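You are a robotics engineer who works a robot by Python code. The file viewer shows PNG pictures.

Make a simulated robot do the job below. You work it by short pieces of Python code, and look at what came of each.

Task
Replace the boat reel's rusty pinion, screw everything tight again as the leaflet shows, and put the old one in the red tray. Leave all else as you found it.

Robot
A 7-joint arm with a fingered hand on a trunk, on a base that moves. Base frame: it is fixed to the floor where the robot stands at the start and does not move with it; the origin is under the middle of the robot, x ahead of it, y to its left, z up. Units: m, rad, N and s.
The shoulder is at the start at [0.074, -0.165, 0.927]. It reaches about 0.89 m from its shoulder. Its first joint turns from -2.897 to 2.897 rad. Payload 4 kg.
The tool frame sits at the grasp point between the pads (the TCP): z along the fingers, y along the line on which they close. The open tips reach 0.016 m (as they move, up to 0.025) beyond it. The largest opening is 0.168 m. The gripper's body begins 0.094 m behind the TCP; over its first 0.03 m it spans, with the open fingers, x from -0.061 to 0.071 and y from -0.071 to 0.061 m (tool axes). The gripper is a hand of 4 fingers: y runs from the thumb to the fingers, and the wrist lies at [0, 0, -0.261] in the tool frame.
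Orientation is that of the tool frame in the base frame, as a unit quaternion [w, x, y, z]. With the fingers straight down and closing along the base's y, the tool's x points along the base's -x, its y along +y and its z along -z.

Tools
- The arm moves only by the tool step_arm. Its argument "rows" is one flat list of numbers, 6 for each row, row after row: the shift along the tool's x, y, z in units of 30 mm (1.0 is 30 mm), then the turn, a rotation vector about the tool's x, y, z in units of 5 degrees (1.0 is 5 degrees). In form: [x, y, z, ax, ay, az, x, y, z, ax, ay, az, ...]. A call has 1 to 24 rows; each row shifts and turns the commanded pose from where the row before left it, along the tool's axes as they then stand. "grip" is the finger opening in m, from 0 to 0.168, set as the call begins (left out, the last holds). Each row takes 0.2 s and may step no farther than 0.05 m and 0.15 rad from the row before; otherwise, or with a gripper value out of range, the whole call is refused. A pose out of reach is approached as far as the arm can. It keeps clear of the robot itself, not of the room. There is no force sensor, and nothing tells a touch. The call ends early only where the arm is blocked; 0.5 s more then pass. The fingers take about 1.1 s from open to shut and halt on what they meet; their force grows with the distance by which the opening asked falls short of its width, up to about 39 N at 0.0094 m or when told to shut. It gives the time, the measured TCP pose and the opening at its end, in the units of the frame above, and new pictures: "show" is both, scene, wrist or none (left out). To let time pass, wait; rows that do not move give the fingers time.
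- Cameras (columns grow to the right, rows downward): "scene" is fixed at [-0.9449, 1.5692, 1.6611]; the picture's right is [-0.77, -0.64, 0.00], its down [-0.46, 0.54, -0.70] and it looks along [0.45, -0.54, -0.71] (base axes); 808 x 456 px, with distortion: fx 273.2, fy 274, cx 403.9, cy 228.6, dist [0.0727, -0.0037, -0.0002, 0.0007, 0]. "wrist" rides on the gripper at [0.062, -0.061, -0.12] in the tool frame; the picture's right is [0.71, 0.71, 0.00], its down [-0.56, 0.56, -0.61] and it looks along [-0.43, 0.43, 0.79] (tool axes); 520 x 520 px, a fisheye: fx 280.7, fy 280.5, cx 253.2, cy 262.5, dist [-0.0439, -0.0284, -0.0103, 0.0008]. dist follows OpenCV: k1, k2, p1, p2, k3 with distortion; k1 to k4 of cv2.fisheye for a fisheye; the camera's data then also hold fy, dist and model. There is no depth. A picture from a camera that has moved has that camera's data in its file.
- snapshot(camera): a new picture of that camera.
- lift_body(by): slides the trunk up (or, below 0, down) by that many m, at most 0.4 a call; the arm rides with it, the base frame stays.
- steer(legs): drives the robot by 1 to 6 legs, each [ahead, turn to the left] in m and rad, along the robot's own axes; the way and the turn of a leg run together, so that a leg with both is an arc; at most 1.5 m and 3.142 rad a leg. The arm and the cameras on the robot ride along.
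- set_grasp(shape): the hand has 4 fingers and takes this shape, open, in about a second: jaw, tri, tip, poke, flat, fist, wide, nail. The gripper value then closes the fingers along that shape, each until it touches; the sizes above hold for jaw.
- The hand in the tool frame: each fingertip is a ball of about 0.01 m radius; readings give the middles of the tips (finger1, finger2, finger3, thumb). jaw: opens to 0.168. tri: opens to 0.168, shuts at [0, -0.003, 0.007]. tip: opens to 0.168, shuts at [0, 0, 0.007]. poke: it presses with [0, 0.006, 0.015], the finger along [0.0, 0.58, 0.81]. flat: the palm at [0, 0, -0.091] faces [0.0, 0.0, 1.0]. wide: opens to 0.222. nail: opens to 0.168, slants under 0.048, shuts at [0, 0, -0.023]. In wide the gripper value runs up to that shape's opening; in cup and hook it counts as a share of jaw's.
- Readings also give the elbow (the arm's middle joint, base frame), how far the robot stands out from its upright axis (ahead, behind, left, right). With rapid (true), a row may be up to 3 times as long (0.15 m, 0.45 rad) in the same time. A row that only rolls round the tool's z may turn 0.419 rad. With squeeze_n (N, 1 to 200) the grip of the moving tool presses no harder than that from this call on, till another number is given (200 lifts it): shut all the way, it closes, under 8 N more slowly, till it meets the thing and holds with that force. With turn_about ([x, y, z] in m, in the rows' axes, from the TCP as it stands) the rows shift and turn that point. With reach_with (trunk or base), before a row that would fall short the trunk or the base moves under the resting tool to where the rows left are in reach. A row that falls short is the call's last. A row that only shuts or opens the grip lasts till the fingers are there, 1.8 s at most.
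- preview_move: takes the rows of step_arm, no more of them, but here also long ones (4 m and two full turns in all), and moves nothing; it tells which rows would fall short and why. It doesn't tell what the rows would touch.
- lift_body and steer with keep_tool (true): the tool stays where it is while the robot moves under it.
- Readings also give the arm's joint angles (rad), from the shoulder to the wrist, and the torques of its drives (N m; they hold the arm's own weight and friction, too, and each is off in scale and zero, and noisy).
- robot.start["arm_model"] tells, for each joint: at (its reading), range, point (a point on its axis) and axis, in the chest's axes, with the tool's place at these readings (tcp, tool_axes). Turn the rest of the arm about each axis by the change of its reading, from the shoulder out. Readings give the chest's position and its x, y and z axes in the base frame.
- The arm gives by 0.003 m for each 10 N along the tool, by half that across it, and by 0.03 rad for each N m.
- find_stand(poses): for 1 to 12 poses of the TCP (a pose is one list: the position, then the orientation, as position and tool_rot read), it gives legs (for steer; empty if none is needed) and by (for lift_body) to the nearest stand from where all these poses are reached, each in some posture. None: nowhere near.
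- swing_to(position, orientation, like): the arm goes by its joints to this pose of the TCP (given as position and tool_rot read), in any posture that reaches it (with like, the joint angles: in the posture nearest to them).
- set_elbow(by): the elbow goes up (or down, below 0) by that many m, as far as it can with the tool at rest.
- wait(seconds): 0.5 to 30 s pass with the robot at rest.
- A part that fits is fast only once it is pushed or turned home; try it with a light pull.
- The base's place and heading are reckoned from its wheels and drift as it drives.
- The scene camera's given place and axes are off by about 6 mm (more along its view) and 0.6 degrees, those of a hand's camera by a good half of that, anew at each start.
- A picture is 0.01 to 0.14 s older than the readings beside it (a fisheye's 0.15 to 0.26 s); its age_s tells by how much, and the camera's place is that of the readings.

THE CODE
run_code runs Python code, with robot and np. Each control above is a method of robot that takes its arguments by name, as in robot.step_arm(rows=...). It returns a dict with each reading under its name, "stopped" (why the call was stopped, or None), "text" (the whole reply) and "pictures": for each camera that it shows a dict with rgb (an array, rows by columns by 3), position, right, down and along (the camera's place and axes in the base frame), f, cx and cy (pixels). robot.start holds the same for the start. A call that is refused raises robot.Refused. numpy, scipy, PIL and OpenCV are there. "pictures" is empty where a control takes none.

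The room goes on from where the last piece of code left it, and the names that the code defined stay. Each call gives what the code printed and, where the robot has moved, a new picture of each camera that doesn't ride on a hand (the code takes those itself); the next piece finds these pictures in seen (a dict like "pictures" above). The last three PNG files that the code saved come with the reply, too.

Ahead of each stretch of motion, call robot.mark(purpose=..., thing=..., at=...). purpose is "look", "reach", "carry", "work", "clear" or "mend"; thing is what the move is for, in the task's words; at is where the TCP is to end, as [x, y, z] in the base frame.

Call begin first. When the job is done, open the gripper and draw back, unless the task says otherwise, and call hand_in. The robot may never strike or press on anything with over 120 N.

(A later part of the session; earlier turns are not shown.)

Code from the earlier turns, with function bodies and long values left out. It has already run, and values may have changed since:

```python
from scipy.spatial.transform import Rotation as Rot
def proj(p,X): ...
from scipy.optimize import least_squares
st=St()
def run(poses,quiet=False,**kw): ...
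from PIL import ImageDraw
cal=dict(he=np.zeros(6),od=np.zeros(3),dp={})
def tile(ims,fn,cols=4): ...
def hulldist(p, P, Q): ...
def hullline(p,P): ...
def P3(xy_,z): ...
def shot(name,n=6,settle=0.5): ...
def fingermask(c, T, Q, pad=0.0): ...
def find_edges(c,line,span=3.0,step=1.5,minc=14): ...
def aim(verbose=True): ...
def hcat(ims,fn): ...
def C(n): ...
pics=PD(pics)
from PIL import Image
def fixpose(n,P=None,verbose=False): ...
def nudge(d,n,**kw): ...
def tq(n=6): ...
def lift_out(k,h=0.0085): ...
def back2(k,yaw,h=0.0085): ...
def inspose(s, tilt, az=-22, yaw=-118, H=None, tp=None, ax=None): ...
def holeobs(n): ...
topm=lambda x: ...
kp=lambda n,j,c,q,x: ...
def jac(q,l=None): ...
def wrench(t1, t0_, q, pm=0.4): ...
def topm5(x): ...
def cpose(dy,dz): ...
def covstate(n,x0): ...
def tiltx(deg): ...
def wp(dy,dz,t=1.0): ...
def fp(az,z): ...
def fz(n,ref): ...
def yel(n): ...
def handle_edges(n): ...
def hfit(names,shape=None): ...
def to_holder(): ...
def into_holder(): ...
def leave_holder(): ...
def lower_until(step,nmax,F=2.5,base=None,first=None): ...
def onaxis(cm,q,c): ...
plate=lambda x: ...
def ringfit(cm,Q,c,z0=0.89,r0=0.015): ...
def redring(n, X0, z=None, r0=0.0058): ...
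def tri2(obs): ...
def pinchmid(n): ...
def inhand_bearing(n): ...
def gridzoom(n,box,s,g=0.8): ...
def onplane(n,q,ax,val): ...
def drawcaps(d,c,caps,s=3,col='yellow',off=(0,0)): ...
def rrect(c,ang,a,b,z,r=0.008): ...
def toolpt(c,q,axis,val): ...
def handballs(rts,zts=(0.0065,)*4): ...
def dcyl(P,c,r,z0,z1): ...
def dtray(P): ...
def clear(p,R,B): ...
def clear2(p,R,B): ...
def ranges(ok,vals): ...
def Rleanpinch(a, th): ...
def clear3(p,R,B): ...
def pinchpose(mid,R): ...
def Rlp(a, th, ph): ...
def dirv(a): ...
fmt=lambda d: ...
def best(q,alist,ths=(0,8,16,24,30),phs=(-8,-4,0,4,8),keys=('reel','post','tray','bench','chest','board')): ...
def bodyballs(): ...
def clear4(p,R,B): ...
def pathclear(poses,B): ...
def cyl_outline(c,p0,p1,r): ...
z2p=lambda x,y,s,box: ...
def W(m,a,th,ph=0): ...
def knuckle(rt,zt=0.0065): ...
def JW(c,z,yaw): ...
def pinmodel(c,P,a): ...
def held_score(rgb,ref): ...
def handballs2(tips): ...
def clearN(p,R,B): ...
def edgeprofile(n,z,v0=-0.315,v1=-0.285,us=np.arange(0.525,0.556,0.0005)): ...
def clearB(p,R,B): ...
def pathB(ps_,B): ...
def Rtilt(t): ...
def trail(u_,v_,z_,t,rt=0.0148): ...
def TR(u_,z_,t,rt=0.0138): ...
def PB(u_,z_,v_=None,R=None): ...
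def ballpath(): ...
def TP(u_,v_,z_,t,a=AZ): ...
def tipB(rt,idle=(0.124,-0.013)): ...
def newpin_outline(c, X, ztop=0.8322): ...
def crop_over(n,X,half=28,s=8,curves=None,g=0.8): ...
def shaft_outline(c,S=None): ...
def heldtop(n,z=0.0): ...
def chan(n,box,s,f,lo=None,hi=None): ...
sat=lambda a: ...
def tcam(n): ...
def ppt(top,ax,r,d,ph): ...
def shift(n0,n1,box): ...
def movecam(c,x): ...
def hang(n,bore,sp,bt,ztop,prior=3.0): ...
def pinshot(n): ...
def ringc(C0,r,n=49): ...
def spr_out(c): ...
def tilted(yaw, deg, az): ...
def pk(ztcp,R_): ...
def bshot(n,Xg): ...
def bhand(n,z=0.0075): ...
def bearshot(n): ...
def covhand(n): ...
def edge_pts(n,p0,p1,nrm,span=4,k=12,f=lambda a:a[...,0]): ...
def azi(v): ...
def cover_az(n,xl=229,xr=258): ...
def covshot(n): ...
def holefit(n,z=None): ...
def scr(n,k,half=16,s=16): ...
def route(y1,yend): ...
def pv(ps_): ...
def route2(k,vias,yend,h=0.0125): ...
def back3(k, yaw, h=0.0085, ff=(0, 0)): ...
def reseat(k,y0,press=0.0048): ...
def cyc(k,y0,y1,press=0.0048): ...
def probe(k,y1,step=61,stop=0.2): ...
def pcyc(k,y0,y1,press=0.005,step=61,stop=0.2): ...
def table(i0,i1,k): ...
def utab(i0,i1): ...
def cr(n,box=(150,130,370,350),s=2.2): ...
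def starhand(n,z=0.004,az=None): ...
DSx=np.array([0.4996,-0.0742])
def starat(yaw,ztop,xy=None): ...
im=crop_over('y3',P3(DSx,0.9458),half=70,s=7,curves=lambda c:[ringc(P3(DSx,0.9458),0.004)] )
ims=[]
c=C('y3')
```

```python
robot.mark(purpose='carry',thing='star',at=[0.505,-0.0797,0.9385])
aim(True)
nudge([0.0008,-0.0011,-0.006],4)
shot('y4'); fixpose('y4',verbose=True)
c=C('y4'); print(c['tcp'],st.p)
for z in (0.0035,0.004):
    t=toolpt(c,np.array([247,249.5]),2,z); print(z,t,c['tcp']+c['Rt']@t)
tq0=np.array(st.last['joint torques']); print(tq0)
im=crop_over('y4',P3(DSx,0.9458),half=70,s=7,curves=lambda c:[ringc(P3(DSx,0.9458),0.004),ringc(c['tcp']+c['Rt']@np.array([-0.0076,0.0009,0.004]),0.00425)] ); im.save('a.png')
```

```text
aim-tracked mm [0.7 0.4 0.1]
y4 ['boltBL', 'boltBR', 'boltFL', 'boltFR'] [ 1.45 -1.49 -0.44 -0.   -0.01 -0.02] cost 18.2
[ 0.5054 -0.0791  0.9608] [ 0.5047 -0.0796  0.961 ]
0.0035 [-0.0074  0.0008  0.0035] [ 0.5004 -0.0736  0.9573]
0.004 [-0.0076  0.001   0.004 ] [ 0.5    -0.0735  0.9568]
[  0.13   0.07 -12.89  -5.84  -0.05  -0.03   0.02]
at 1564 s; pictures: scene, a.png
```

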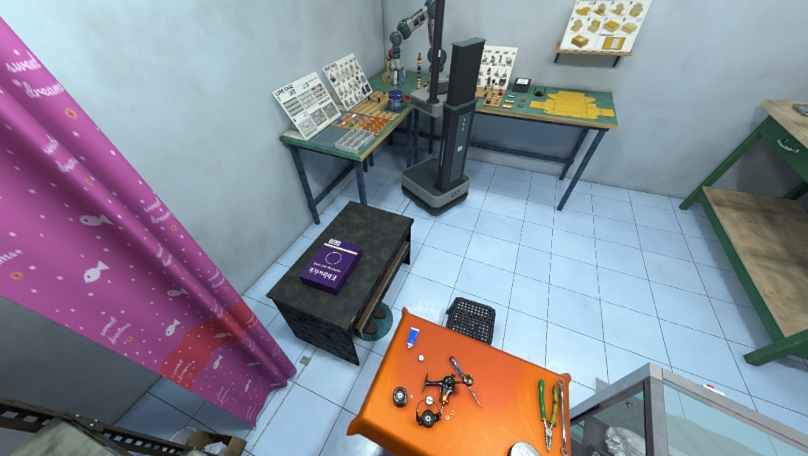

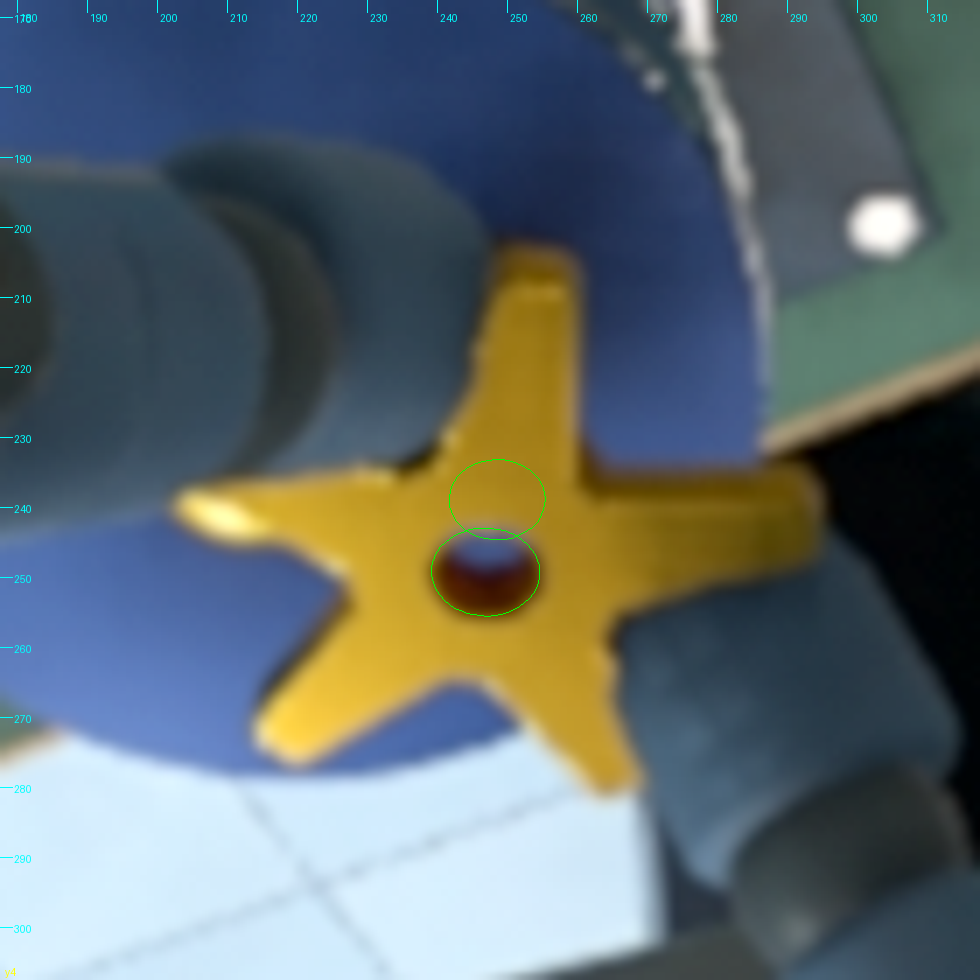

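```python
p0=st.p.copy()
run([(p0+[-0.0004,-0.0006,-0.001],st.R),(p0+[-0.0004,-0.0006,-0.0025],st.R),(p0+[-0.0004,-0.0006,-0.004],st.R),(p0+[-0.0004,-0.0006,-0.0055],st.R)],quiet=True)
r=st.last; print(r['position'],wrench(r['joint torques'],tq0,r['joint angles'],pm=0.15)[0])
shot('y5'); fixpose('y5',verbose=True)
c=C('y5'); print(c['tcp'],st.p)
t=toolpt(c,np.array([247,249.5]),2,0.004); print(t,c['tcp']+c['Rt']@t)
r=st.last; print(r['position'],wrench(r['joint torques'],tq0,r['joint angles'],pm=0.15)[0],r['fingertips'])
im=crop_over('y5',P3(DSx,0.9458),half=70,s=7,curves=lambda c:[ringc(P3(DSx,0.9458),0.004),ringc(c['tcp']+c['Rt']@np.array([-0.0076,0.0009,0.004]),0.00425)] ); im.save('a.png')
```

```text
[0.5046, -0.0788, 0.9559] [-0.13  0.45 -3.22  0.04  0.06  0.03]
y5 ['boltBL', 'boltBR', 'boltFL', 'boltFR'] [ 0.62 -1.62  0.06 -0.    0.01 -0.01] cost 10.1
[ 0.5052 -0.0807  0.9558] [ 0.5043 -0.0802  0.9555]
[-0.0076  0.001   0.004 ] [ 0.4998 -0.0751  0.9518]
[0.5046, -0.0789, 0.9559] [-0.19  0.58 -2.66 -0.09  0.01  0.03] [[0.0985, -0.0002, 0.0058], [-0.0003, 0.02, 0.0058], [-0.0982, 0.0001, 0.0051], [-0.0006, -0.0185, 0.0059]]
at 1566 s; pictures: scene, a.png
```

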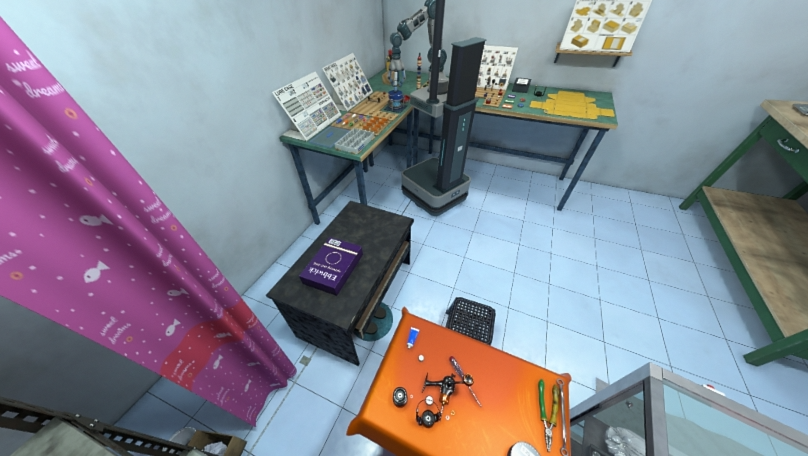

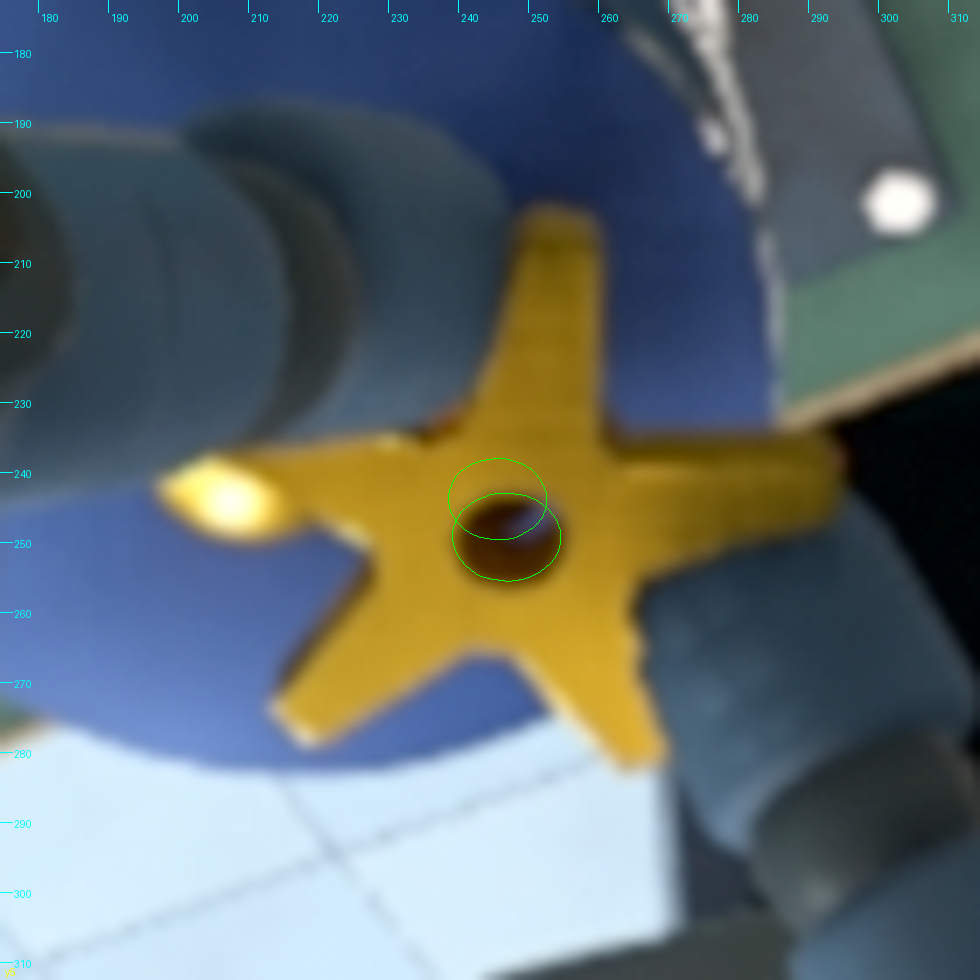

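```python
p0=st.p.copy()
run([(p0+[-0.0001,0.0004,0.0005],st.R),(p0+[-0.0002,0.0008,0.0005],st.R),(p0+[-0.0002,0.0008,-0.0003],st.R),(p0+[-0.0002,0.0008,-0.001],st.R)],quiet=True)
def starlook(n,z=0.004):
    shot(n); fixpose(n,verbose=True)
    c=C(n); print(c['tcp'],st.p)
    t=toolpt(c,np.array([247,249.5]),2,z); print(t,c['tcp']+c['Rt']@t)
    r=st.last; print(r['position'],wrench(r['joint torques'],tq0,r['joint angles'],pm=0.15)[0],r['fingertips'])
    im=crop_over(n,c['tcp']+c['Rt']@np.array([-0.0076,0.0009,0.004]),half=70,s=7,curves=lambda c:[ringc(P3(DSx,0.9458),0.004),ringc(c['tcp']+c['Rt']@np.array([-0.0076,0.0009,0.004]),0.00425)] ); im.save('a.png')
starlook('y6')
```

```text
y6 ['boltBL', 'boltBR', 'boltFL', 'boltFR'] [ 0.66 -1.56  0.02 -0.01  0.01 -0.02] cost 13.4
[ 0.5045 -0.0793  0.9547] [ 0.5041 -0.0794  0.9545]
[-0.0076  0.001   0.004 ] [ 0.4992 -0.0737  0.9507]
[0.5042, -0.0767, 0.9548] [ 1.09 -0.46 -1.65  0.08 -0.    0.03] [[0.0985, -0.0002, 0.0058], [-0.0003, 0.02, 0.0058], [-0.0982, 0.0001, 0.0051], [-0.0006, -0.0185, 0.0059]]
at 1567 s; pictures: scene, a.png
```

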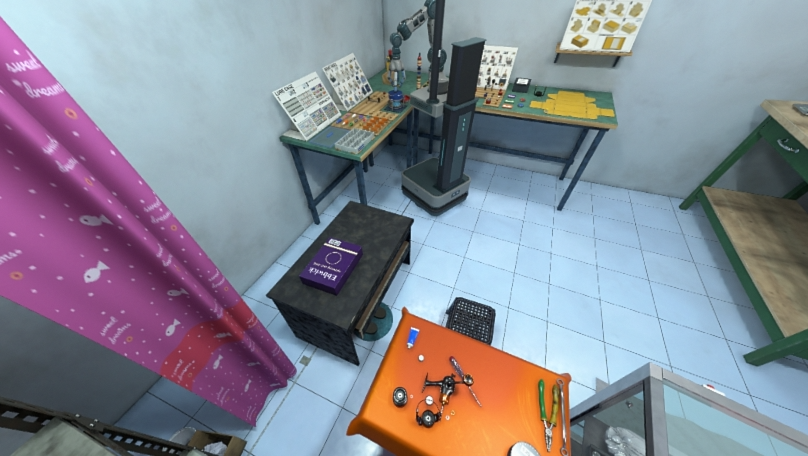

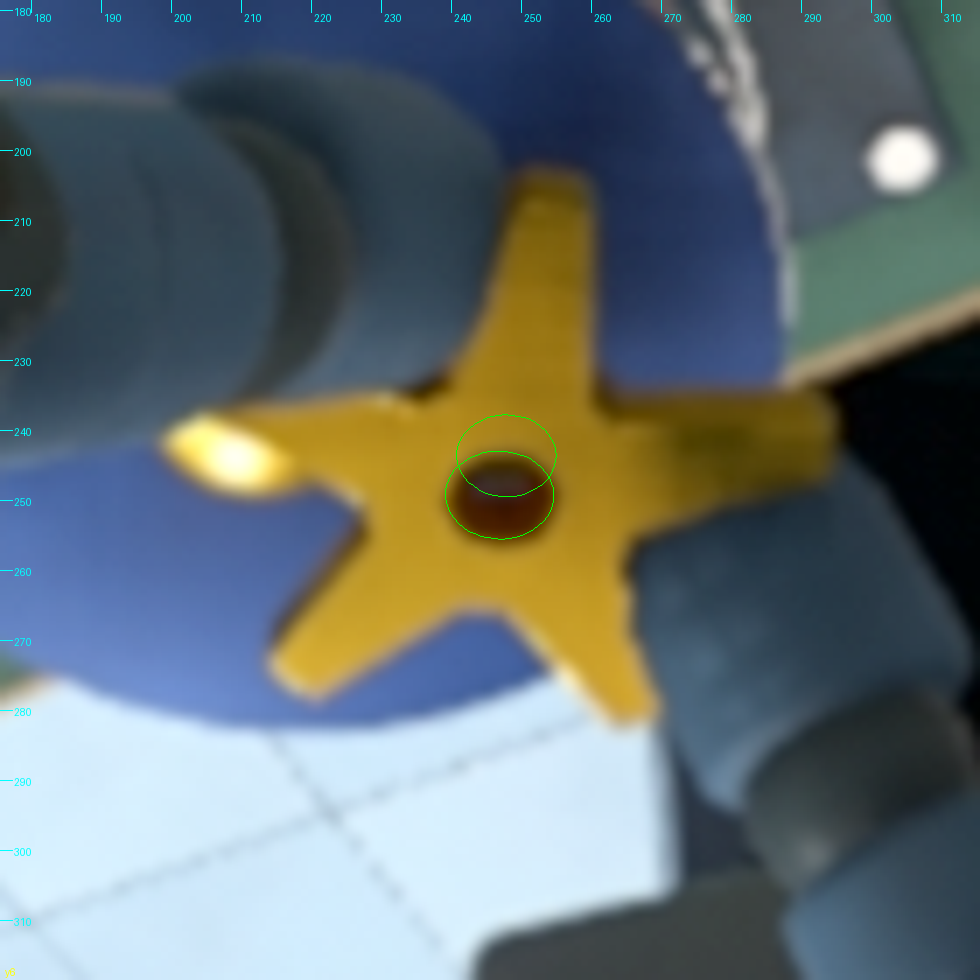

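```python
p0=st.p.copy()
r=run([(p0+[0.0001,-0.0002,-0.001],st.R),(p0+[0.0002,-0.0003,-0.002],st.R),(p0+[0.0002,-0.0003,-0.003],st.R)],quiet=True)
print(r['position'],wrench(r['joint torques'],tq0,r['joint angles'],pm=0.15)[0])
starlook('y7')
```

```text
[0.5046, -0.0781, 0.9521] [ 2.73 -1.49 -4.29  0.16  0.1   0.02]
y7 ['boltBL', 'boltBR', 'boltFR'] [ 0.6  -1.55  0.14  0.01 -0.01  0.04] cost 1.0
[ 0.5048 -0.0798  0.9519] [ 0.5043 -0.0797  0.9515]
[-0.0076  0.001   0.004 ] [ 0.4994 -0.0743  0.9479]
[0.5046, -0.0781, 0.9521] [ 2.9  -1.5  -3.13  0.03  0.07  0.02] [[0.0985, -0.0002, 0.0058], [-0.0003, 0.02, 0.0058], [-0.0982, 0.0001, 0.0051], [-0.0006, -0.0185, 0.0059]]
at 1569 s; pictures: scene, a.png
```

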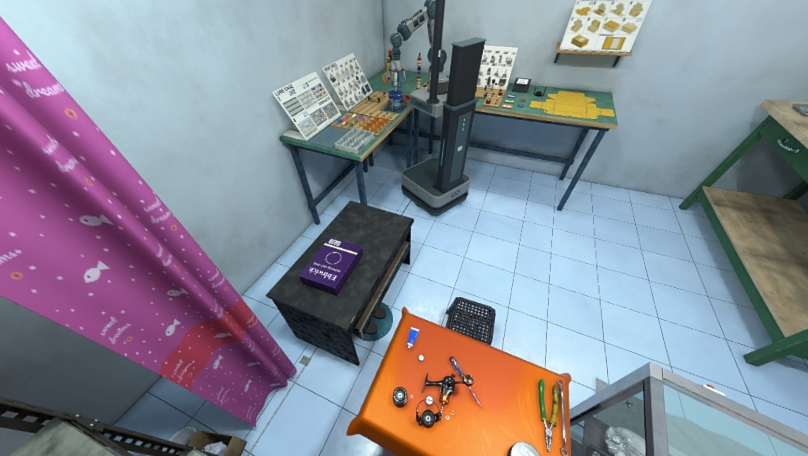

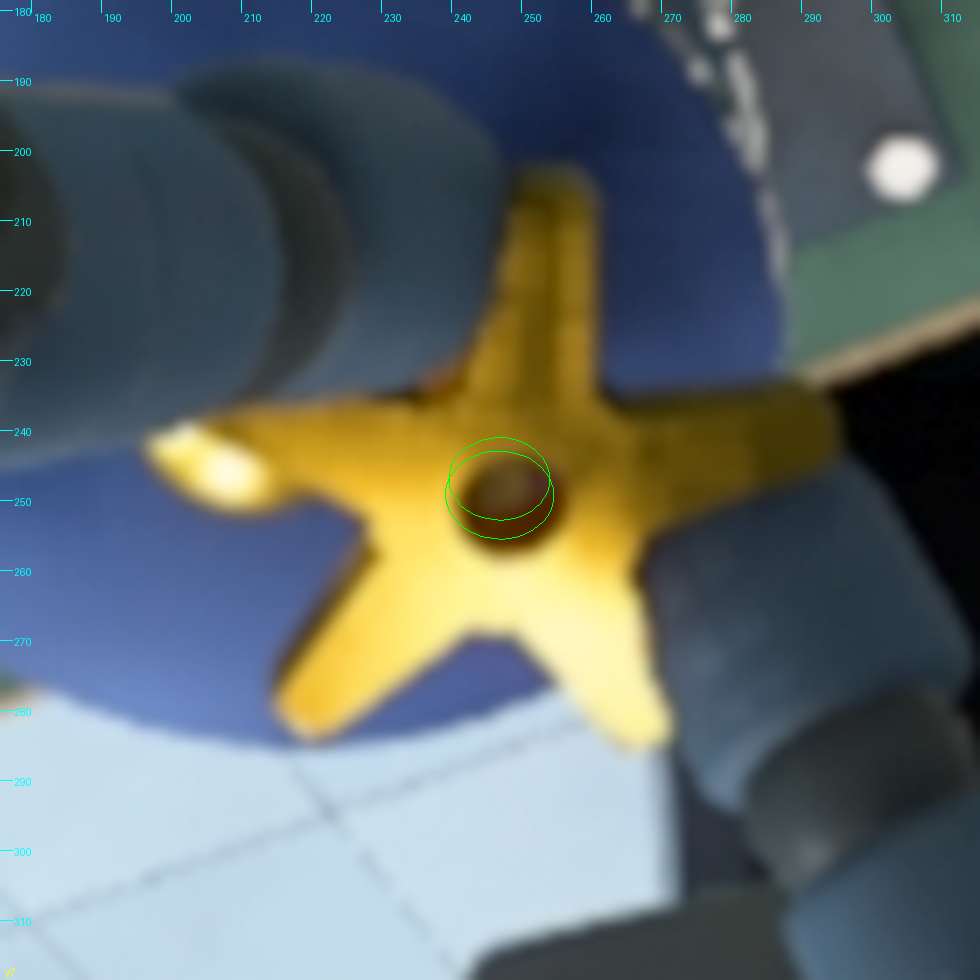

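```python
import cv2
from scipy import ndimage as ndi
def ymask(n):
    a=np.asarray(pics[n]['rgb'],float); s=(a[...,0]-a[...,2])/(a[...,0]+a[...,2]+20)
    return s
def ycont(n,thr=0.12):
    s=ymask(n); box=(190,190,305,295); sub=cv2.resize(s[box[1]:box[3],box[0]:box[2]].astype(np.float32),None,fx=4,fy=4,interpolation=cv2.INTER_CUBIC)
    m=(sub>thr).astype(np.uint8); m=cv2.morphologyEx(m,cv2.MORPH_OPEN,np.ones((9,9),np.uint8))
    cs,_=cv2.findContours(m,cv2.RETR_EXTERNAL,cv2.CHAIN_APPROX_NONE); cc=max(cs,key=cv2.contourArea)[:,0,:]
    return (cc+0.5)/4-0.5+np.array(box[:2])
from scipy.spatial import cKDTree
c4=C('y4'); A4=ycont('y4')[::4]; T4=np.array([toolpt(c4,q,2,0.005) for q in A4])
def startilt(n):
    B=cKDTree(ycont(n)); piv=np.array([-0.0076,0.001,0.005])
    def f(x):
        T=(T4-piv)@Rot.from_rotvec(np.radians(x[:3])).as_matrix().T+piv+x[3:]/1000
        q=proj(c4,c4['tcp']+T@c4['Rt'].T); return np.r_[B.query(q)[0],x[3:]/0.5,x[:3]/10]
    s=least_squares(f,[0,-5,0,0,0,0],loss='cauchy',f_scale=0.5); print(n,'rot deg',np.round(s.x[:3],1),'shift mm',np.round(s.x[3:],2),'med',np.median(np.abs(s.fun)).round(2)); return s.x
for n in ['y3','y5','y6','y7']: startilt(n)
```

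```text
y3 rot deg [-0.5  0.  -0.2] shift mm [-0.27  0.29  0.6 ] med 0.11
y5 rot deg [-0.4 -2.6  0. ] shift mm [ 0.06  0.17 -0.27] med 0.27
y6 rot deg [-0.4 -1.7 -0.1] shift mm [ 0.02  0.18 -0.2 ] med 0.24
y7 rot deg [-1.9 -8.3 -0.9] shift mm [ 0.13  1.   -1.16] med 0.68
at 1569 s; pictures: none, as the robot has not moved
```

```python
def leanabout(rv_deg,piv,shift=(0,0,0),n=3):
    piv=np.array(piv); c0=st.p+st.R@piv; out=[]
    for k in range(1,n+1):
        R_=st.R@Rot.from_rotvec(np.radians(rv_deg)*k/n).as_matrix(); out.append((c0+np.array(shift)*k/n-R_@piv,R_))
    return out
r=run(leanabout([1.2,7,0],[-0.0076,0.001,0.008],shift=(0,0,0.0003),n=4))
print(wrench(r['joint torques'],tq0,r['joint angles'],pm=0.15)[0])
starlook('y8'); startilt('y8')
```

```text
t 1569.9 pos [0.5042, -0.0769, 0.9527] err mm [0.6 2.1 0. ] rot err deg [-0.02  0.16  0.25] grip 0.0211 stopped None
[ 4.1  -2.71 -2.1  -0.04 -0.04  0.01]
y8 ['boltBL', 'boltBR', 'boltFR', 'T3'] [ 0.27 -1.7   0.29 -0.   -0.01  0.1 ] cost 1.9
[ 0.5041 -0.0792  0.9529] [ 0.5036 -0.079   0.9527]
[-0.0076  0.001   0.004 ] [ 0.4992 -0.0741  0.948 ]
[0.5041, -0.0769, 0.9525] [ 4.16 -3.03 -1.79  0.04 -0.06  0.02] [[0.0985, -0.0002, 0.0058], [-0.0003, 0.02, 0.0058], [-0.0982, 0.0001, 0.0051], [0.0002, -0.0183, 0.0073]]
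y8 rot deg [ -8.9 -18.2   0.1] shift mm [-0.08  1.4   0.06] med 0.61
at 1570 s; pictures: scene, a.png
```

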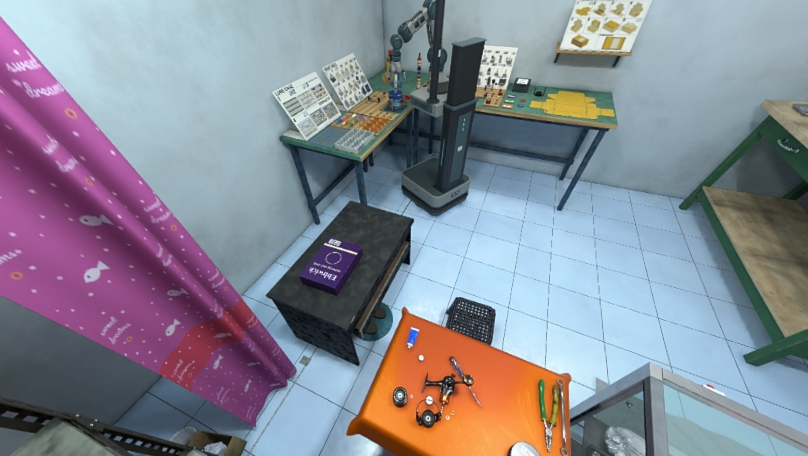

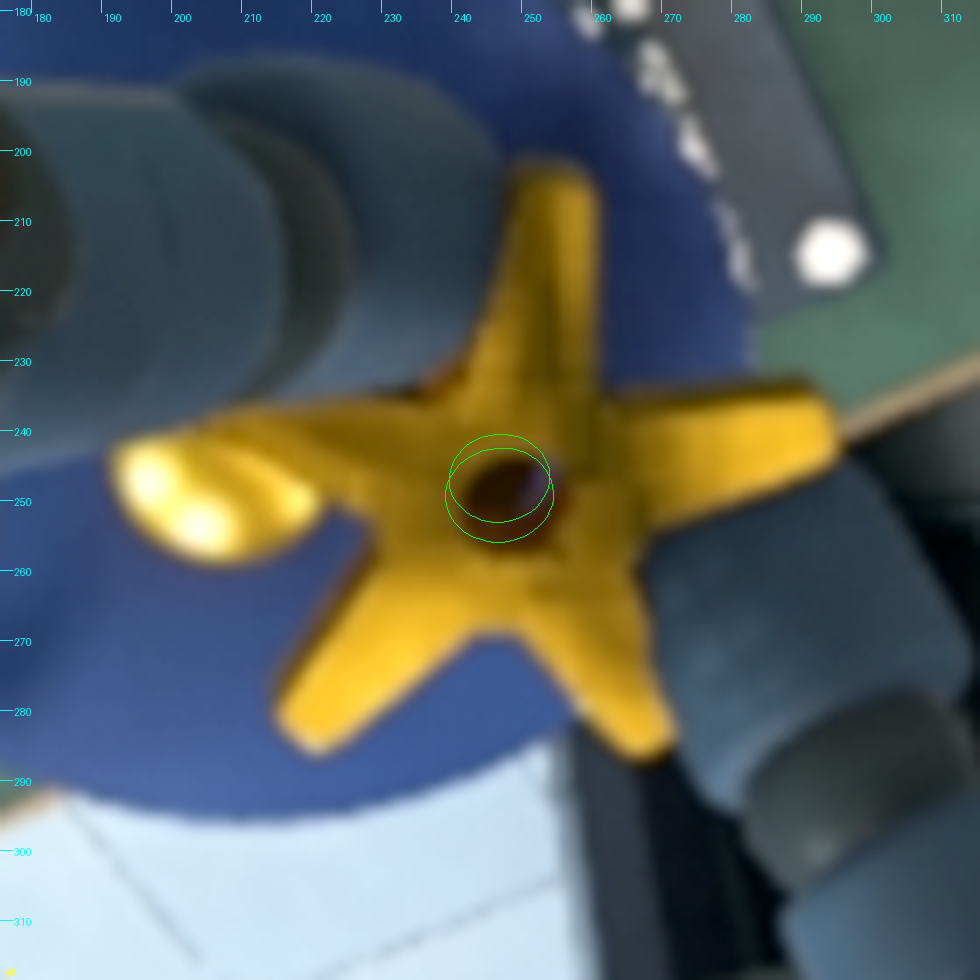

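```python
okA=~((A4[:,0]<232)&(A4[:,1]>228)&(A4[:,1]<258))
def startilt(n,show=None,py=0.15):
    Bq=ycont(n); B=cKDTree(Bq); piv=np.array([-0.0076,0.001,0.005]); T0=T4[okA]
    def qq(x): return proj(c4,c4['tcp']+((T0-piv)@Rot.from_rotvec(np.radians(x[:3])).as_matrix().T+piv+x[3:]/1000)@c4['Rt'].T)
    def f(x): return np.r_[B.query(qq(x))[0],x[3:]/np.array([2,py,3]),x[:3]/15]
    best=min((least_squares(f,[0,a,0,0,0,b],loss='cauchy',f_scale=0.5) for a in(0,-6,-12) for b in(0,-2)),key=lambda s:s.cost); s=best
    print(n,'rot deg',np.round(s.x[:3],1),'shift mm',np.round(s.x[3:],2),'med',np.median(np.abs(s.fun)).round(2))
    box=[190,190,305,295]; im=gridzoom(n,box,5); d=ImageDraw.Draw(im)
    for a,b in qq(s.x): X,Y=(a+.5-box[0])*5,(b+.5-box[1])*5; d.ellipse([X-1,Y-1,X+1,Y+1],fill='red')
    return s.x,im
ims=[startilt(n)[1] for n in ['y3','y5','y6','y7','y8']]
hcat(ims[2:],'a.png')
cand=[]
for n,p in pics.items():
    try:
        c=C(n); X=P3(DSx,0.94); d=X-c['position']; L=np.linalg.norm(d)
        if abs(p['last']['robot x, y, heading'][0]-0.1679)<0.004 and L<0.26 and d@c['along']/L>0.8: cand.append((round(L,3),n))
    except Exception as e: pass
print(sorted(cand)[:60])
```

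```text
y3 rot deg [-0.3  0.1 -0.1] shift mm [-0.09  0.07  0.18] med 0.11
y5 rot deg [ 1.  -2.5 -0. ] shift mm [ 0.22 -0.   -0.77] med 0.25
y6 rot deg [ 0.8 -1.6 -0.1] shift mm [ 0.16  0.02 -0.6 ] med 0.22
y7 rot deg [ 6.  -7.6 -0.7] shift mm [ 0.95 -0.01 -3.84] med 0.42
y8 rot deg [  1.8 -11.5  -0.9] shift mm [ 1.31  0.   -3.83] med 0.51
[(np.float64(0.139), 'w14'), (np.float64(0.14), 'v11'), (np.float64(0.14), 'v12'), (np.float64(0.14), 'v15'), (np.float64(0.14), 'x10'), (np.float64(0.14), 'x9'), (np.float64(0.141), 'w15'), (np.float64(0.142), 'p11'), (np.float64(0.142), 'p12'), (np.float64(0.142), 'v2'), (np.float64(0.142), 'v3'), (np.float64(0.142), 'w11'), (np.float64(0.142), 'w13'), (np.float64(0.143), 'p3'), (np.float64(0.143), 'p4'), (np.float64(0.143), 'v10'), (np.float64(0.143), 'v13'), (np.float64(0.144), 's3'), (np.float64(0.144), 'v4'), (np.float64(0.144), 'w10'), (np.float64(0.144), 'w23'), (np.float64(0.145), 's2'), (np.float64(0.145), 's5'), (np.float64(0.145), 'v16'), (np.float64(0.145), 'v5'), (np.float64(0.145), 'w12'), (np.float64(0.145), 'x8'), (np.float64(0.146), 'v6'), (np.float64(0.146), 'v7'), (np.float64(0.146), 'v8'), (np.float64(0.147), 's4'), (np.float64(0.147), 's6'), (np.float64(0.147), 'v9'), (np.float64(0.147), 'w22'), (np.float64(0.148), 'p13'), (np.float64(0.149), 's7'), (np.float64(0.149), 'w21'), (np.float64(0.15), 's8'), (np.float64(0.15), 'x7'), (np.float64(0.151), 'w9'), (np.float64(0.151), 'x6'), (np.float64(0.152), 's9'), (np.float64(0.153), 's13'), (np.float64(0.153), 'v14'), (np.float64(0.154), 'n1'), (np.float64(0.154), 'n2'), (np.float64(0.154), 'n5'), (np.float64(0.155), 'n10'), (np.float64(0.156), 'n3'), (np.float64(0.156), 'n8'), (np.float64(0.156), 'w20'), (np.float64(0.156), 'w8'), (np.float64(0.158), 'n9'), (np.float64(0.158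), 'p2'), (np.float64(0.158), 'w24'), (np.float64(0.158), 'w7'), (np.float64(0.159), 'n6'), (np.float64(0.159), 'n7'), (np.float64(0.159), 'p5'), (np.float64(0.16), 'n11')]
at 1570 s; pictures: a.png
```

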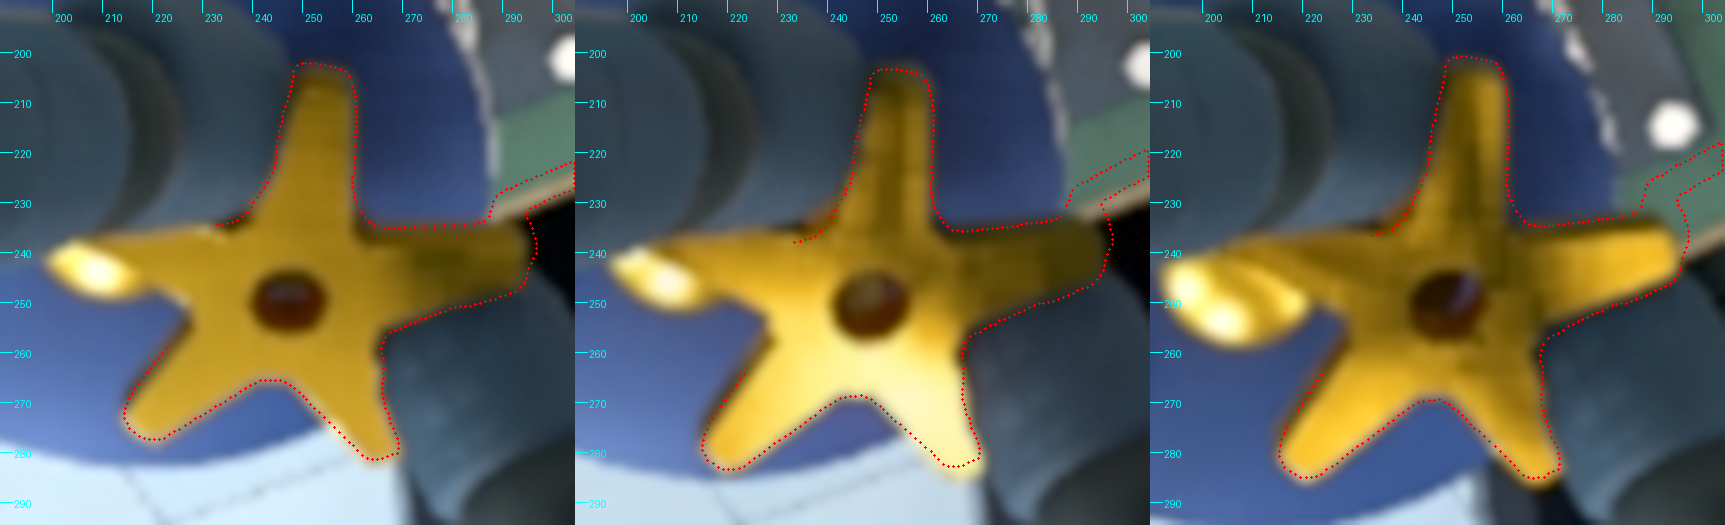

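```python
names=[n for L,n in sorted(cand)]
print([n for n in pics.keys()][:400])
def sh_im(n,half=22,s=9):
    return crop_over(n,P3(DSx,0.938),half=half,s=s,curves=None)
sel=['w14','v11','x10','p11','s3','n1','n10','p5','v14','w20']
tile([sh_im(n) for n in sel],'a.png',5)
ims=[]
for n in ['y4','y5','y6','y7','y8']:
    ims.append(gridzoom(n,[234,236,262,264],14,g=0.5))
hcat(ims,'b.png')
```

```text
['start', 'a1', 'l1', 'l2', 'b1', 'c0', 'c1', 'c2', 'c3', 'n0', 'n1', 'n2', 'n3', 'n4', 'n5', 'n6', 'n7', 'n8', 'n9', 'n10', 'n11', 'n12', 'n13', 'n14', 'n15', 'n16', 'h1', 'h2', 'h3', 'h4', 'h5', 's1', 's2', 's3', 's4', 's5', 's6', 's7', 's8', 's9', 's10', 's11', 's12', 's13', 's14', 's15', 's16', 's17', 'd1', 'd2', 'd3', 'd4', 'd5', 'd6', 'd7', 'd8', 'd9', 'd10', 'd11', 'd12', 'd13', 'd14', 'd15', 'd16', 'd17', 'd18', 'd19', 'd20', 'd21', 'd22', 'd23', 'd24', 'd25', 'd26', 'd27', 'd28', 'd29', 'sc1', 'd30', 'f1', 'sc3', 'f2', 'f3', 'f4', 'f5', 'f6', 'f7', 'f8', 'f9', 'g1', 'g2', 'g3', 'g4', 'g5', 'g6', 'g7', 'g8', 'g9', 'g10', 'g11', 'g12', 'k1', 'k2', 'k3', 'k4', 'k5', 'k6', 'k7', 'k8', 'k9', 'k10', 'k11', 'k12', 'k13', 'k14', 'k15', 'k16', 'k17', 'k18', 'k19', 'k20', 'k21', 'k22', 'k23', 'k24', 'k25', 'k26', 'k27', 'k28', 'k29', 'k30', 'k31', 'k32', 'k33', 'k34', 'k35', 'k36', 'k37', 'k38', 'k39', 'k40', 'k41', 'k42', 'k43', 'k44', 'k45', 'k46', 'k47', 'k48', 'k49', 'k50', 'k51', 'k52', 'k53', 'k54', 'k55', 'k56', 'k57', 'k58', 'k59', 'k60', 'k61', 'k62', 'k63', 'k64', 'k65', 'k66', 'k67', 'k68', 'k69', 'k70', 'k71', 'k72', 'k73', 'k74', 'k75', 'k76', 'k77', 'k78', 'k79', 'k80', 'k81', 'k82', 'k83', 'k84', 'k85', 't0', 't1', 't2', 'k86', 'k87', 'k88', 'k89', 'k90', 'k91', 'k92', 'k93', 'k94', 'k95', 'k96', 'k97', 'k98', 'k99', 'k100', 'k101', 'k102', 'u1', 'u2', 'u3', 'u4',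 'v1', 'v2', 'v3', 'v4', 'v5', 'v6', 'v7', 'v8', 'v9', 'v10', 'v11', 'v12', 'v13', 'u5', 'u6', 'u7', 'k103', 'k104', 'k105', 'k106', 'k107', 'k108', 'k109', 'k110', 'k111', 'k112', 'k113', 'k114', 'k115', 'k116', 'k117', 'k118', 'k119', 'k120', 'k121', 'k122', 'k123', 'k124', 'k125', 'k126', 'k127', 'u8', 'v14', 'v15', 'v16', 'v17', 'v18', 'v19', 'v20', 'p1', 'p2', 'p3', 'p4', 'p5', 'p6', 'p7', 'p8', 'p9', 'p10', 'p11', 'p12', 'p13', 'p14', 'p15', 'p16', 'p17', 'p18', 'p19', 'p20', 'p21', 'p22', 'p23', 'p24', 'p25', 'p26', 'p27', 'p28', 'p29', 'p30', 'p31', 'p32', 'p33', 'p34', 'p35', 'p36', 'p37', 'p38', 'p39', 'p40', 'p41', 'p42', 'p43', 'p44', 'p45', 'p46', 'p47', 'p48', 'p49', 'p50', 'p51', 'p52', 'p53', 'p54', 'p55', 'p56', 'p57', 'w1', 'w2', 'w3', 'w4', 'w5', 'w6', 'w7', 'w8', 'w9', 'w10', 'w11', 'w12', 'w13', 'w14', 'w15', 'w16', 'w17', 'w18', 'w19', 'w20', 'w21', 'w22', 'w23', 'w24', 'x1', 'x2', 'x3', 'x4', 'x5', 'x6', 'x7', 'x8', 'x9', 'x10', 'x11', 'u9', 'u10', 'u11', 'k128', 'k129', 'k130', 'k131', 'k132', 'k133', 'k134', 'k135', 'k136', 'k137', 'k138', 'k139', 'k140', 'k141', 'k142', 'k143', 'k144', 'k145', 'k146', 'k147', 'k148', 'k149', 'k150', 'k151', 'k152', 'k153', 'k154', 'k155', 'k156', 'k157', 'k158', 'k159', 'k160', 'k161', 'k162', 'k163', 'k164', 'k165', 'k166', 'k167', 'k168', 'k169', 'k170', 'k171', 'k172', 'k173']
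at 1570 s; pictures: a.png, b.png
```

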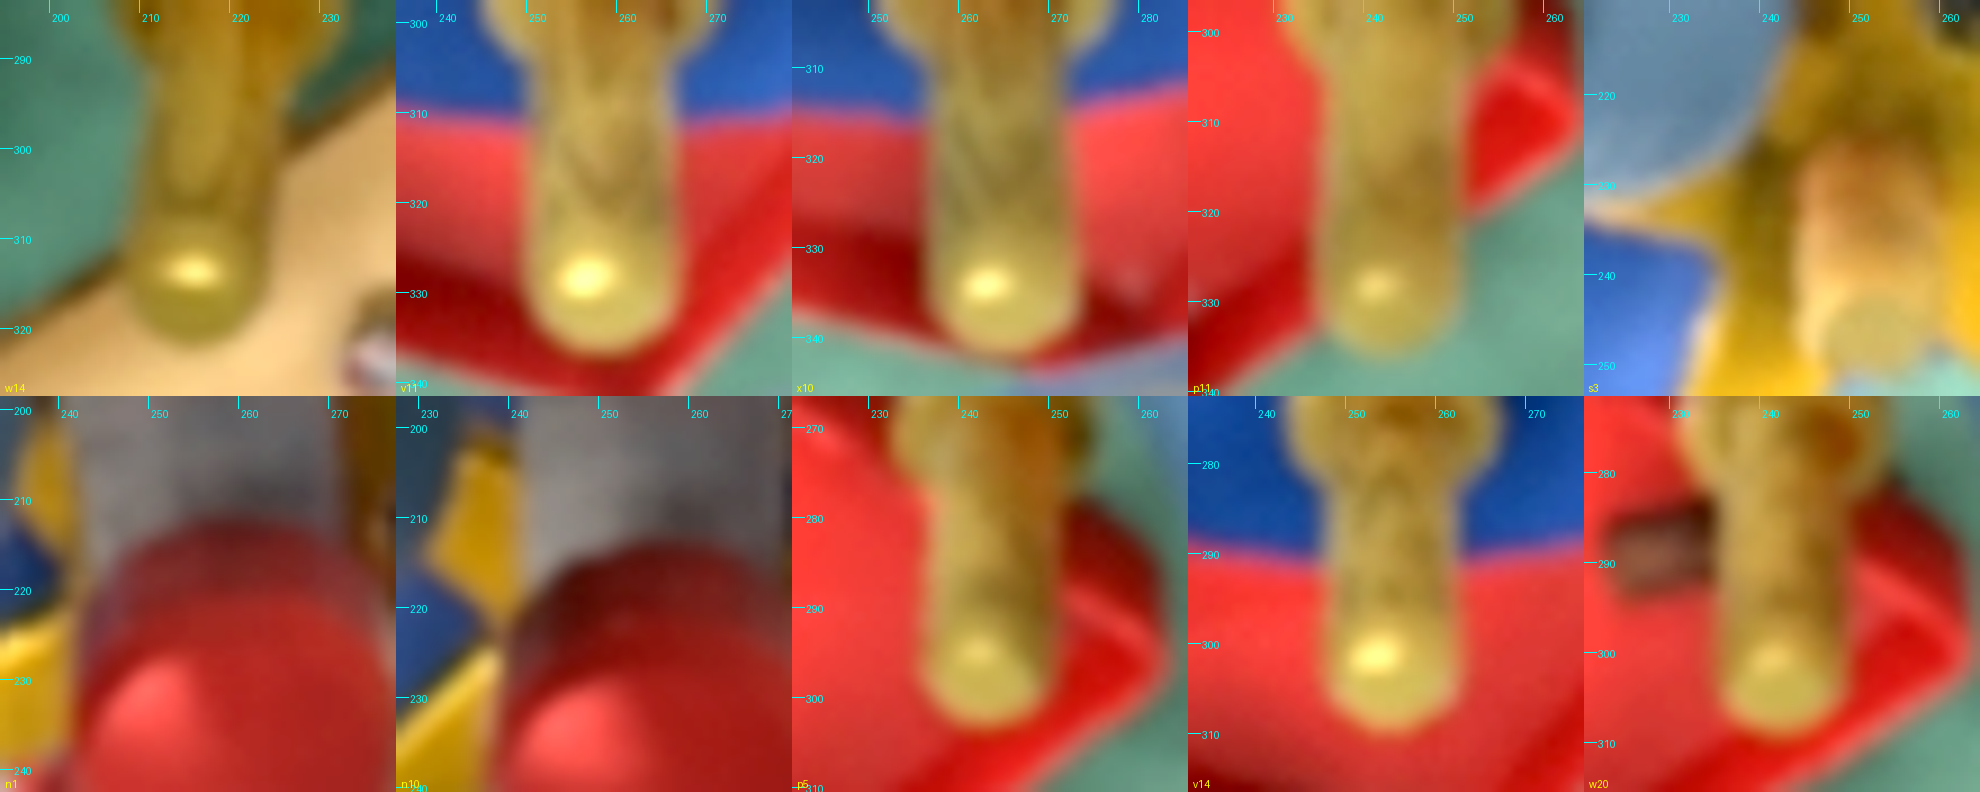

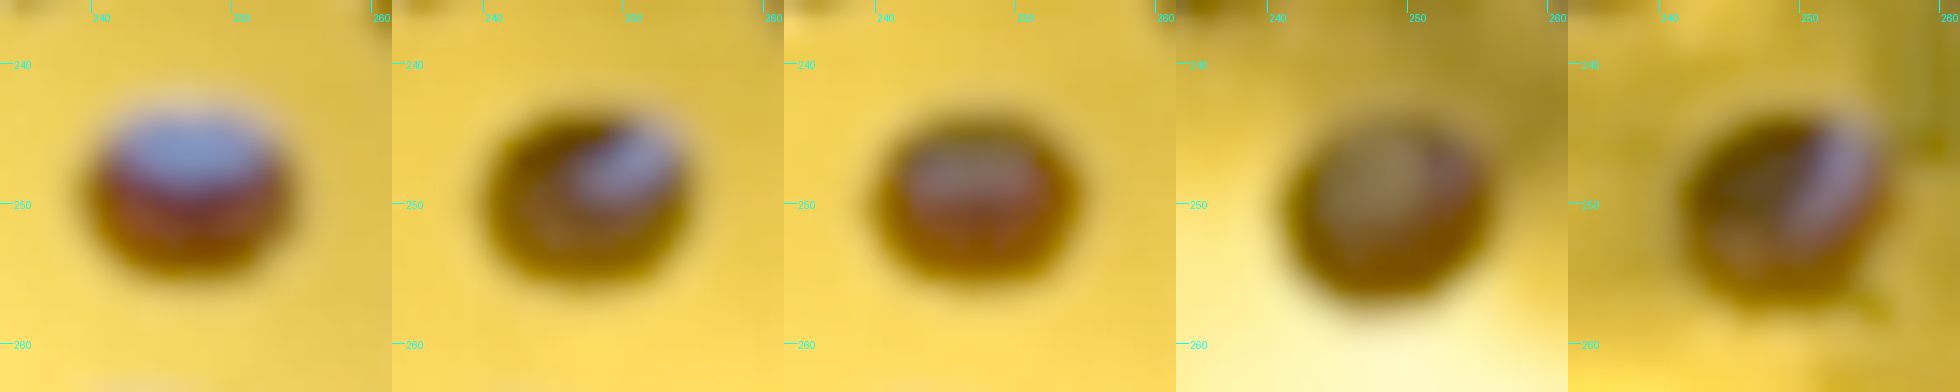

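```python
def star_parts(x):
    # x: top centre in tool (mm), rotvec (deg), R, t, w_tip, w_root, hole r (mm)
    R_=Rot.from_rotvec(np.radians(x[3:6])).as_matrix(); out=[]
    for k in range(5):
        a=np.pi+k*2*np.pi/5; d=np.array([np.cos(a),np.sin(a),0]); e=np.array([-d[1],d[0],0])
        out.append((np.array([d*r_+e*s*w_+np.array([0,0,t]) for r_,w_ in((x[6],x[8]),(8,x[9])) for s in(1,-1) for t in(0,x[7])])@R_.T+x[:3])/1000)
    t=np.linspace(0,2*np.pi,24,endpoint=False); out.append((np.stack([np.cos(t),np.sin(t),0*t],1)*x[10]@R_.T+x[:3])/1000)
    return out
def chroma_cam(n):
    c=dict(C(n)); a=np.asarray(pics[n]['rgb'],float); s=np.clip((a[...,0]-a[...,2])/(a[...,0]+a[...,2]+30),-0.3,0.6)*200
    c2=dict(c); c2['rgb']=np.stack([s,s,s],2); return c,c2
def starfit6(names,x0,free,prior=None,span=3.5,skip=(1,),it=3):
    x=np.array(x0,float); free=list(free); cams={n:chroma_cam(n) for n in names}
    W=lambda c,P:c['tcp']+P@c['Rt'].T
    for k in range(it):
        Q={}
        for n,(c,c2) in cams.items():
            for j,P in enumerate(star_parts(x)):
                if j in skip: continue
                q=find_edges(c if j==5 else c,hullline(c,W(c,P)),span if k==0 else 2.0,step=1.0)
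                if j<5 and len(q):
                    q=q[~fingermask(c,np.array(pics[n]['last']['fingertips']),q,-0.001)|True]
                    X=np.array([toolpt(c,u,2,(x[2]+x[7]/2)/1000) for u in q])*1000; q=q[np.linalg.norm(X[:,:2]-x[:2],axis=1)>15]
                Q[n,j]=q
        def f(y):
            z=x.copy(); z[free]=y; M=star_parts(z); o=[hulldist(cams[n][0],W(cams[n][0],M[j]),q) for (n,j),q in Q.items() if len(q)]
            if prior is not None: o.append((y-np.array(x0)[free])/np.array(prior))
            return np.concatenate(o)
        s=least_squares(f,x[free],loss='cauchy',f_scale=0.4); x[free]=s.x
    ims=[]
    for n,(c,c2) in cams.items():
        box=[190,190,305,295]; im=gridzoom(n,box,5); d=ImageDraw.Draw(im)
        for P in star_parts(x):
            u=proj(c,hullline(c,W(c,P))); d.line([((a+.5-box[0])*5,(b+.5-box[1])*5) for a,b in u],fill='red')
        ims.append(im)
    starfit6.ims=ims; starfit6.med=np.median(np.abs(s.fun)); return x
x0=[-7.6,0.9,4,0,0,0,25.9,4.5,2.8,6.2,4.2]
c=C('y3'); print([np.round(proj(c,c['tcp']+c['Rt']@P.mean(0))) for P in star_parts(np.array(x0))])
xs0=starfit6(['y2','y3','y4'],x0,[0,1,3,4,5,6,7,8,9,10],skip=(1,)); print(np.round(xs0,2),starfit6.med); hcat(starfit6.ims,'a.png')
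```

```text
[array([227., 264.]), array([219., 236.]), array([252., 221.]), array([277., 243.]), array([260., 268.]), array([247., 249.])]
[-7.55  1.39  4.    0.44 -1.2   0.96 25.65  6.13  2.18  5.39  4.22] 0.36260662286940715
at 1570 s; pictures: a.png
```

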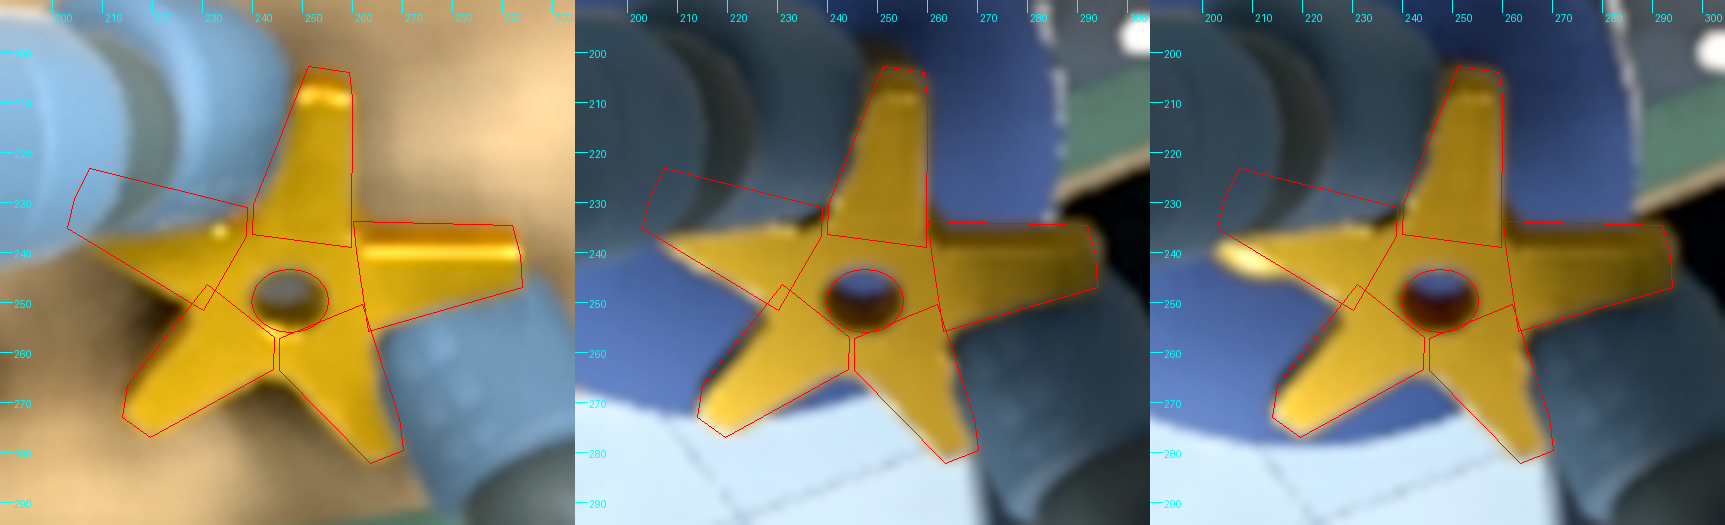

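```python
ims=[]; XS={}
for n,g in [('y4',(0,0,0)),('y5',(0.2,-0.7,-2.5)),('y6',(0.2,-0.6,-1.6)),('y7',(1,-3.5,-8)),('y8',(1.3,-3.8,-11))]:
    x=xs0.copy(); x[0]+=g[0]; x[2]+=g[1]; x[4]+=g[2]
    x=starfit6([n],x,[0,1,2,3,4,5],prior=[1,0.4,3,4,6,4],span=2.5); XS[n]=x; c=C(n)
    Rw=c['Rt']@Rot.from_rotvec(np.radians(x[3:6])).as_matrix(); top=c['tcp']+c['Rt']@x[:3]/1000; bot=top+Rw[:,2]*0.006
    print(n,np.round(x[:6],2),round(starfit6.med,2),'top',np.round(top,4),'bottom',np.round(bot,4),'axis',np.round(np.degrees(Rw[:2,2]),1)); ims+=starfit6.ims
hcat(ims[2:],'a.png')
```

```text
y4 [-7.29  1.16  3.45  0.91 -1.15  0.99] 0.36 top [ 0.5001 -0.0739  0.9573] bottom [ 0.5001 -0.0737  0.9513] axis [-0.1  1.4]
y5 [-7.18  1.16  3.15  0.4  -5.81  1.4 ] 0.25 top [ 0.5    -0.0756  0.9527] bottom [ 0.4997 -0.0751  0.9467] axis [-3.1  4.8]
y6 [-7.37  1.36  3.53  0.17 -4.48  1.21] 0.27 top [ 0.4991 -0.0741  0.9512] bottom [ 0.4988 -0.0737  0.9452] axis [-2.6  3.7]
y7 [ -5.74   0.64   0.37  -0.6  -13.65   0.69] 0.29 top [ 0.5009 -0.0756  0.9516] bottom [ 0.5    -0.0745  0.9457] axis [-8.6 10.6]
y8 [ -8.57   4.04   6.57  -6.56 -23.08   1.79] 0.41 top [ 0.4965 -0.0753  0.9453] bottom [ 0.4951 -0.0743  0.9395] axis [-13.4   9.7]
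at 1570 s; pictures: a.png
```

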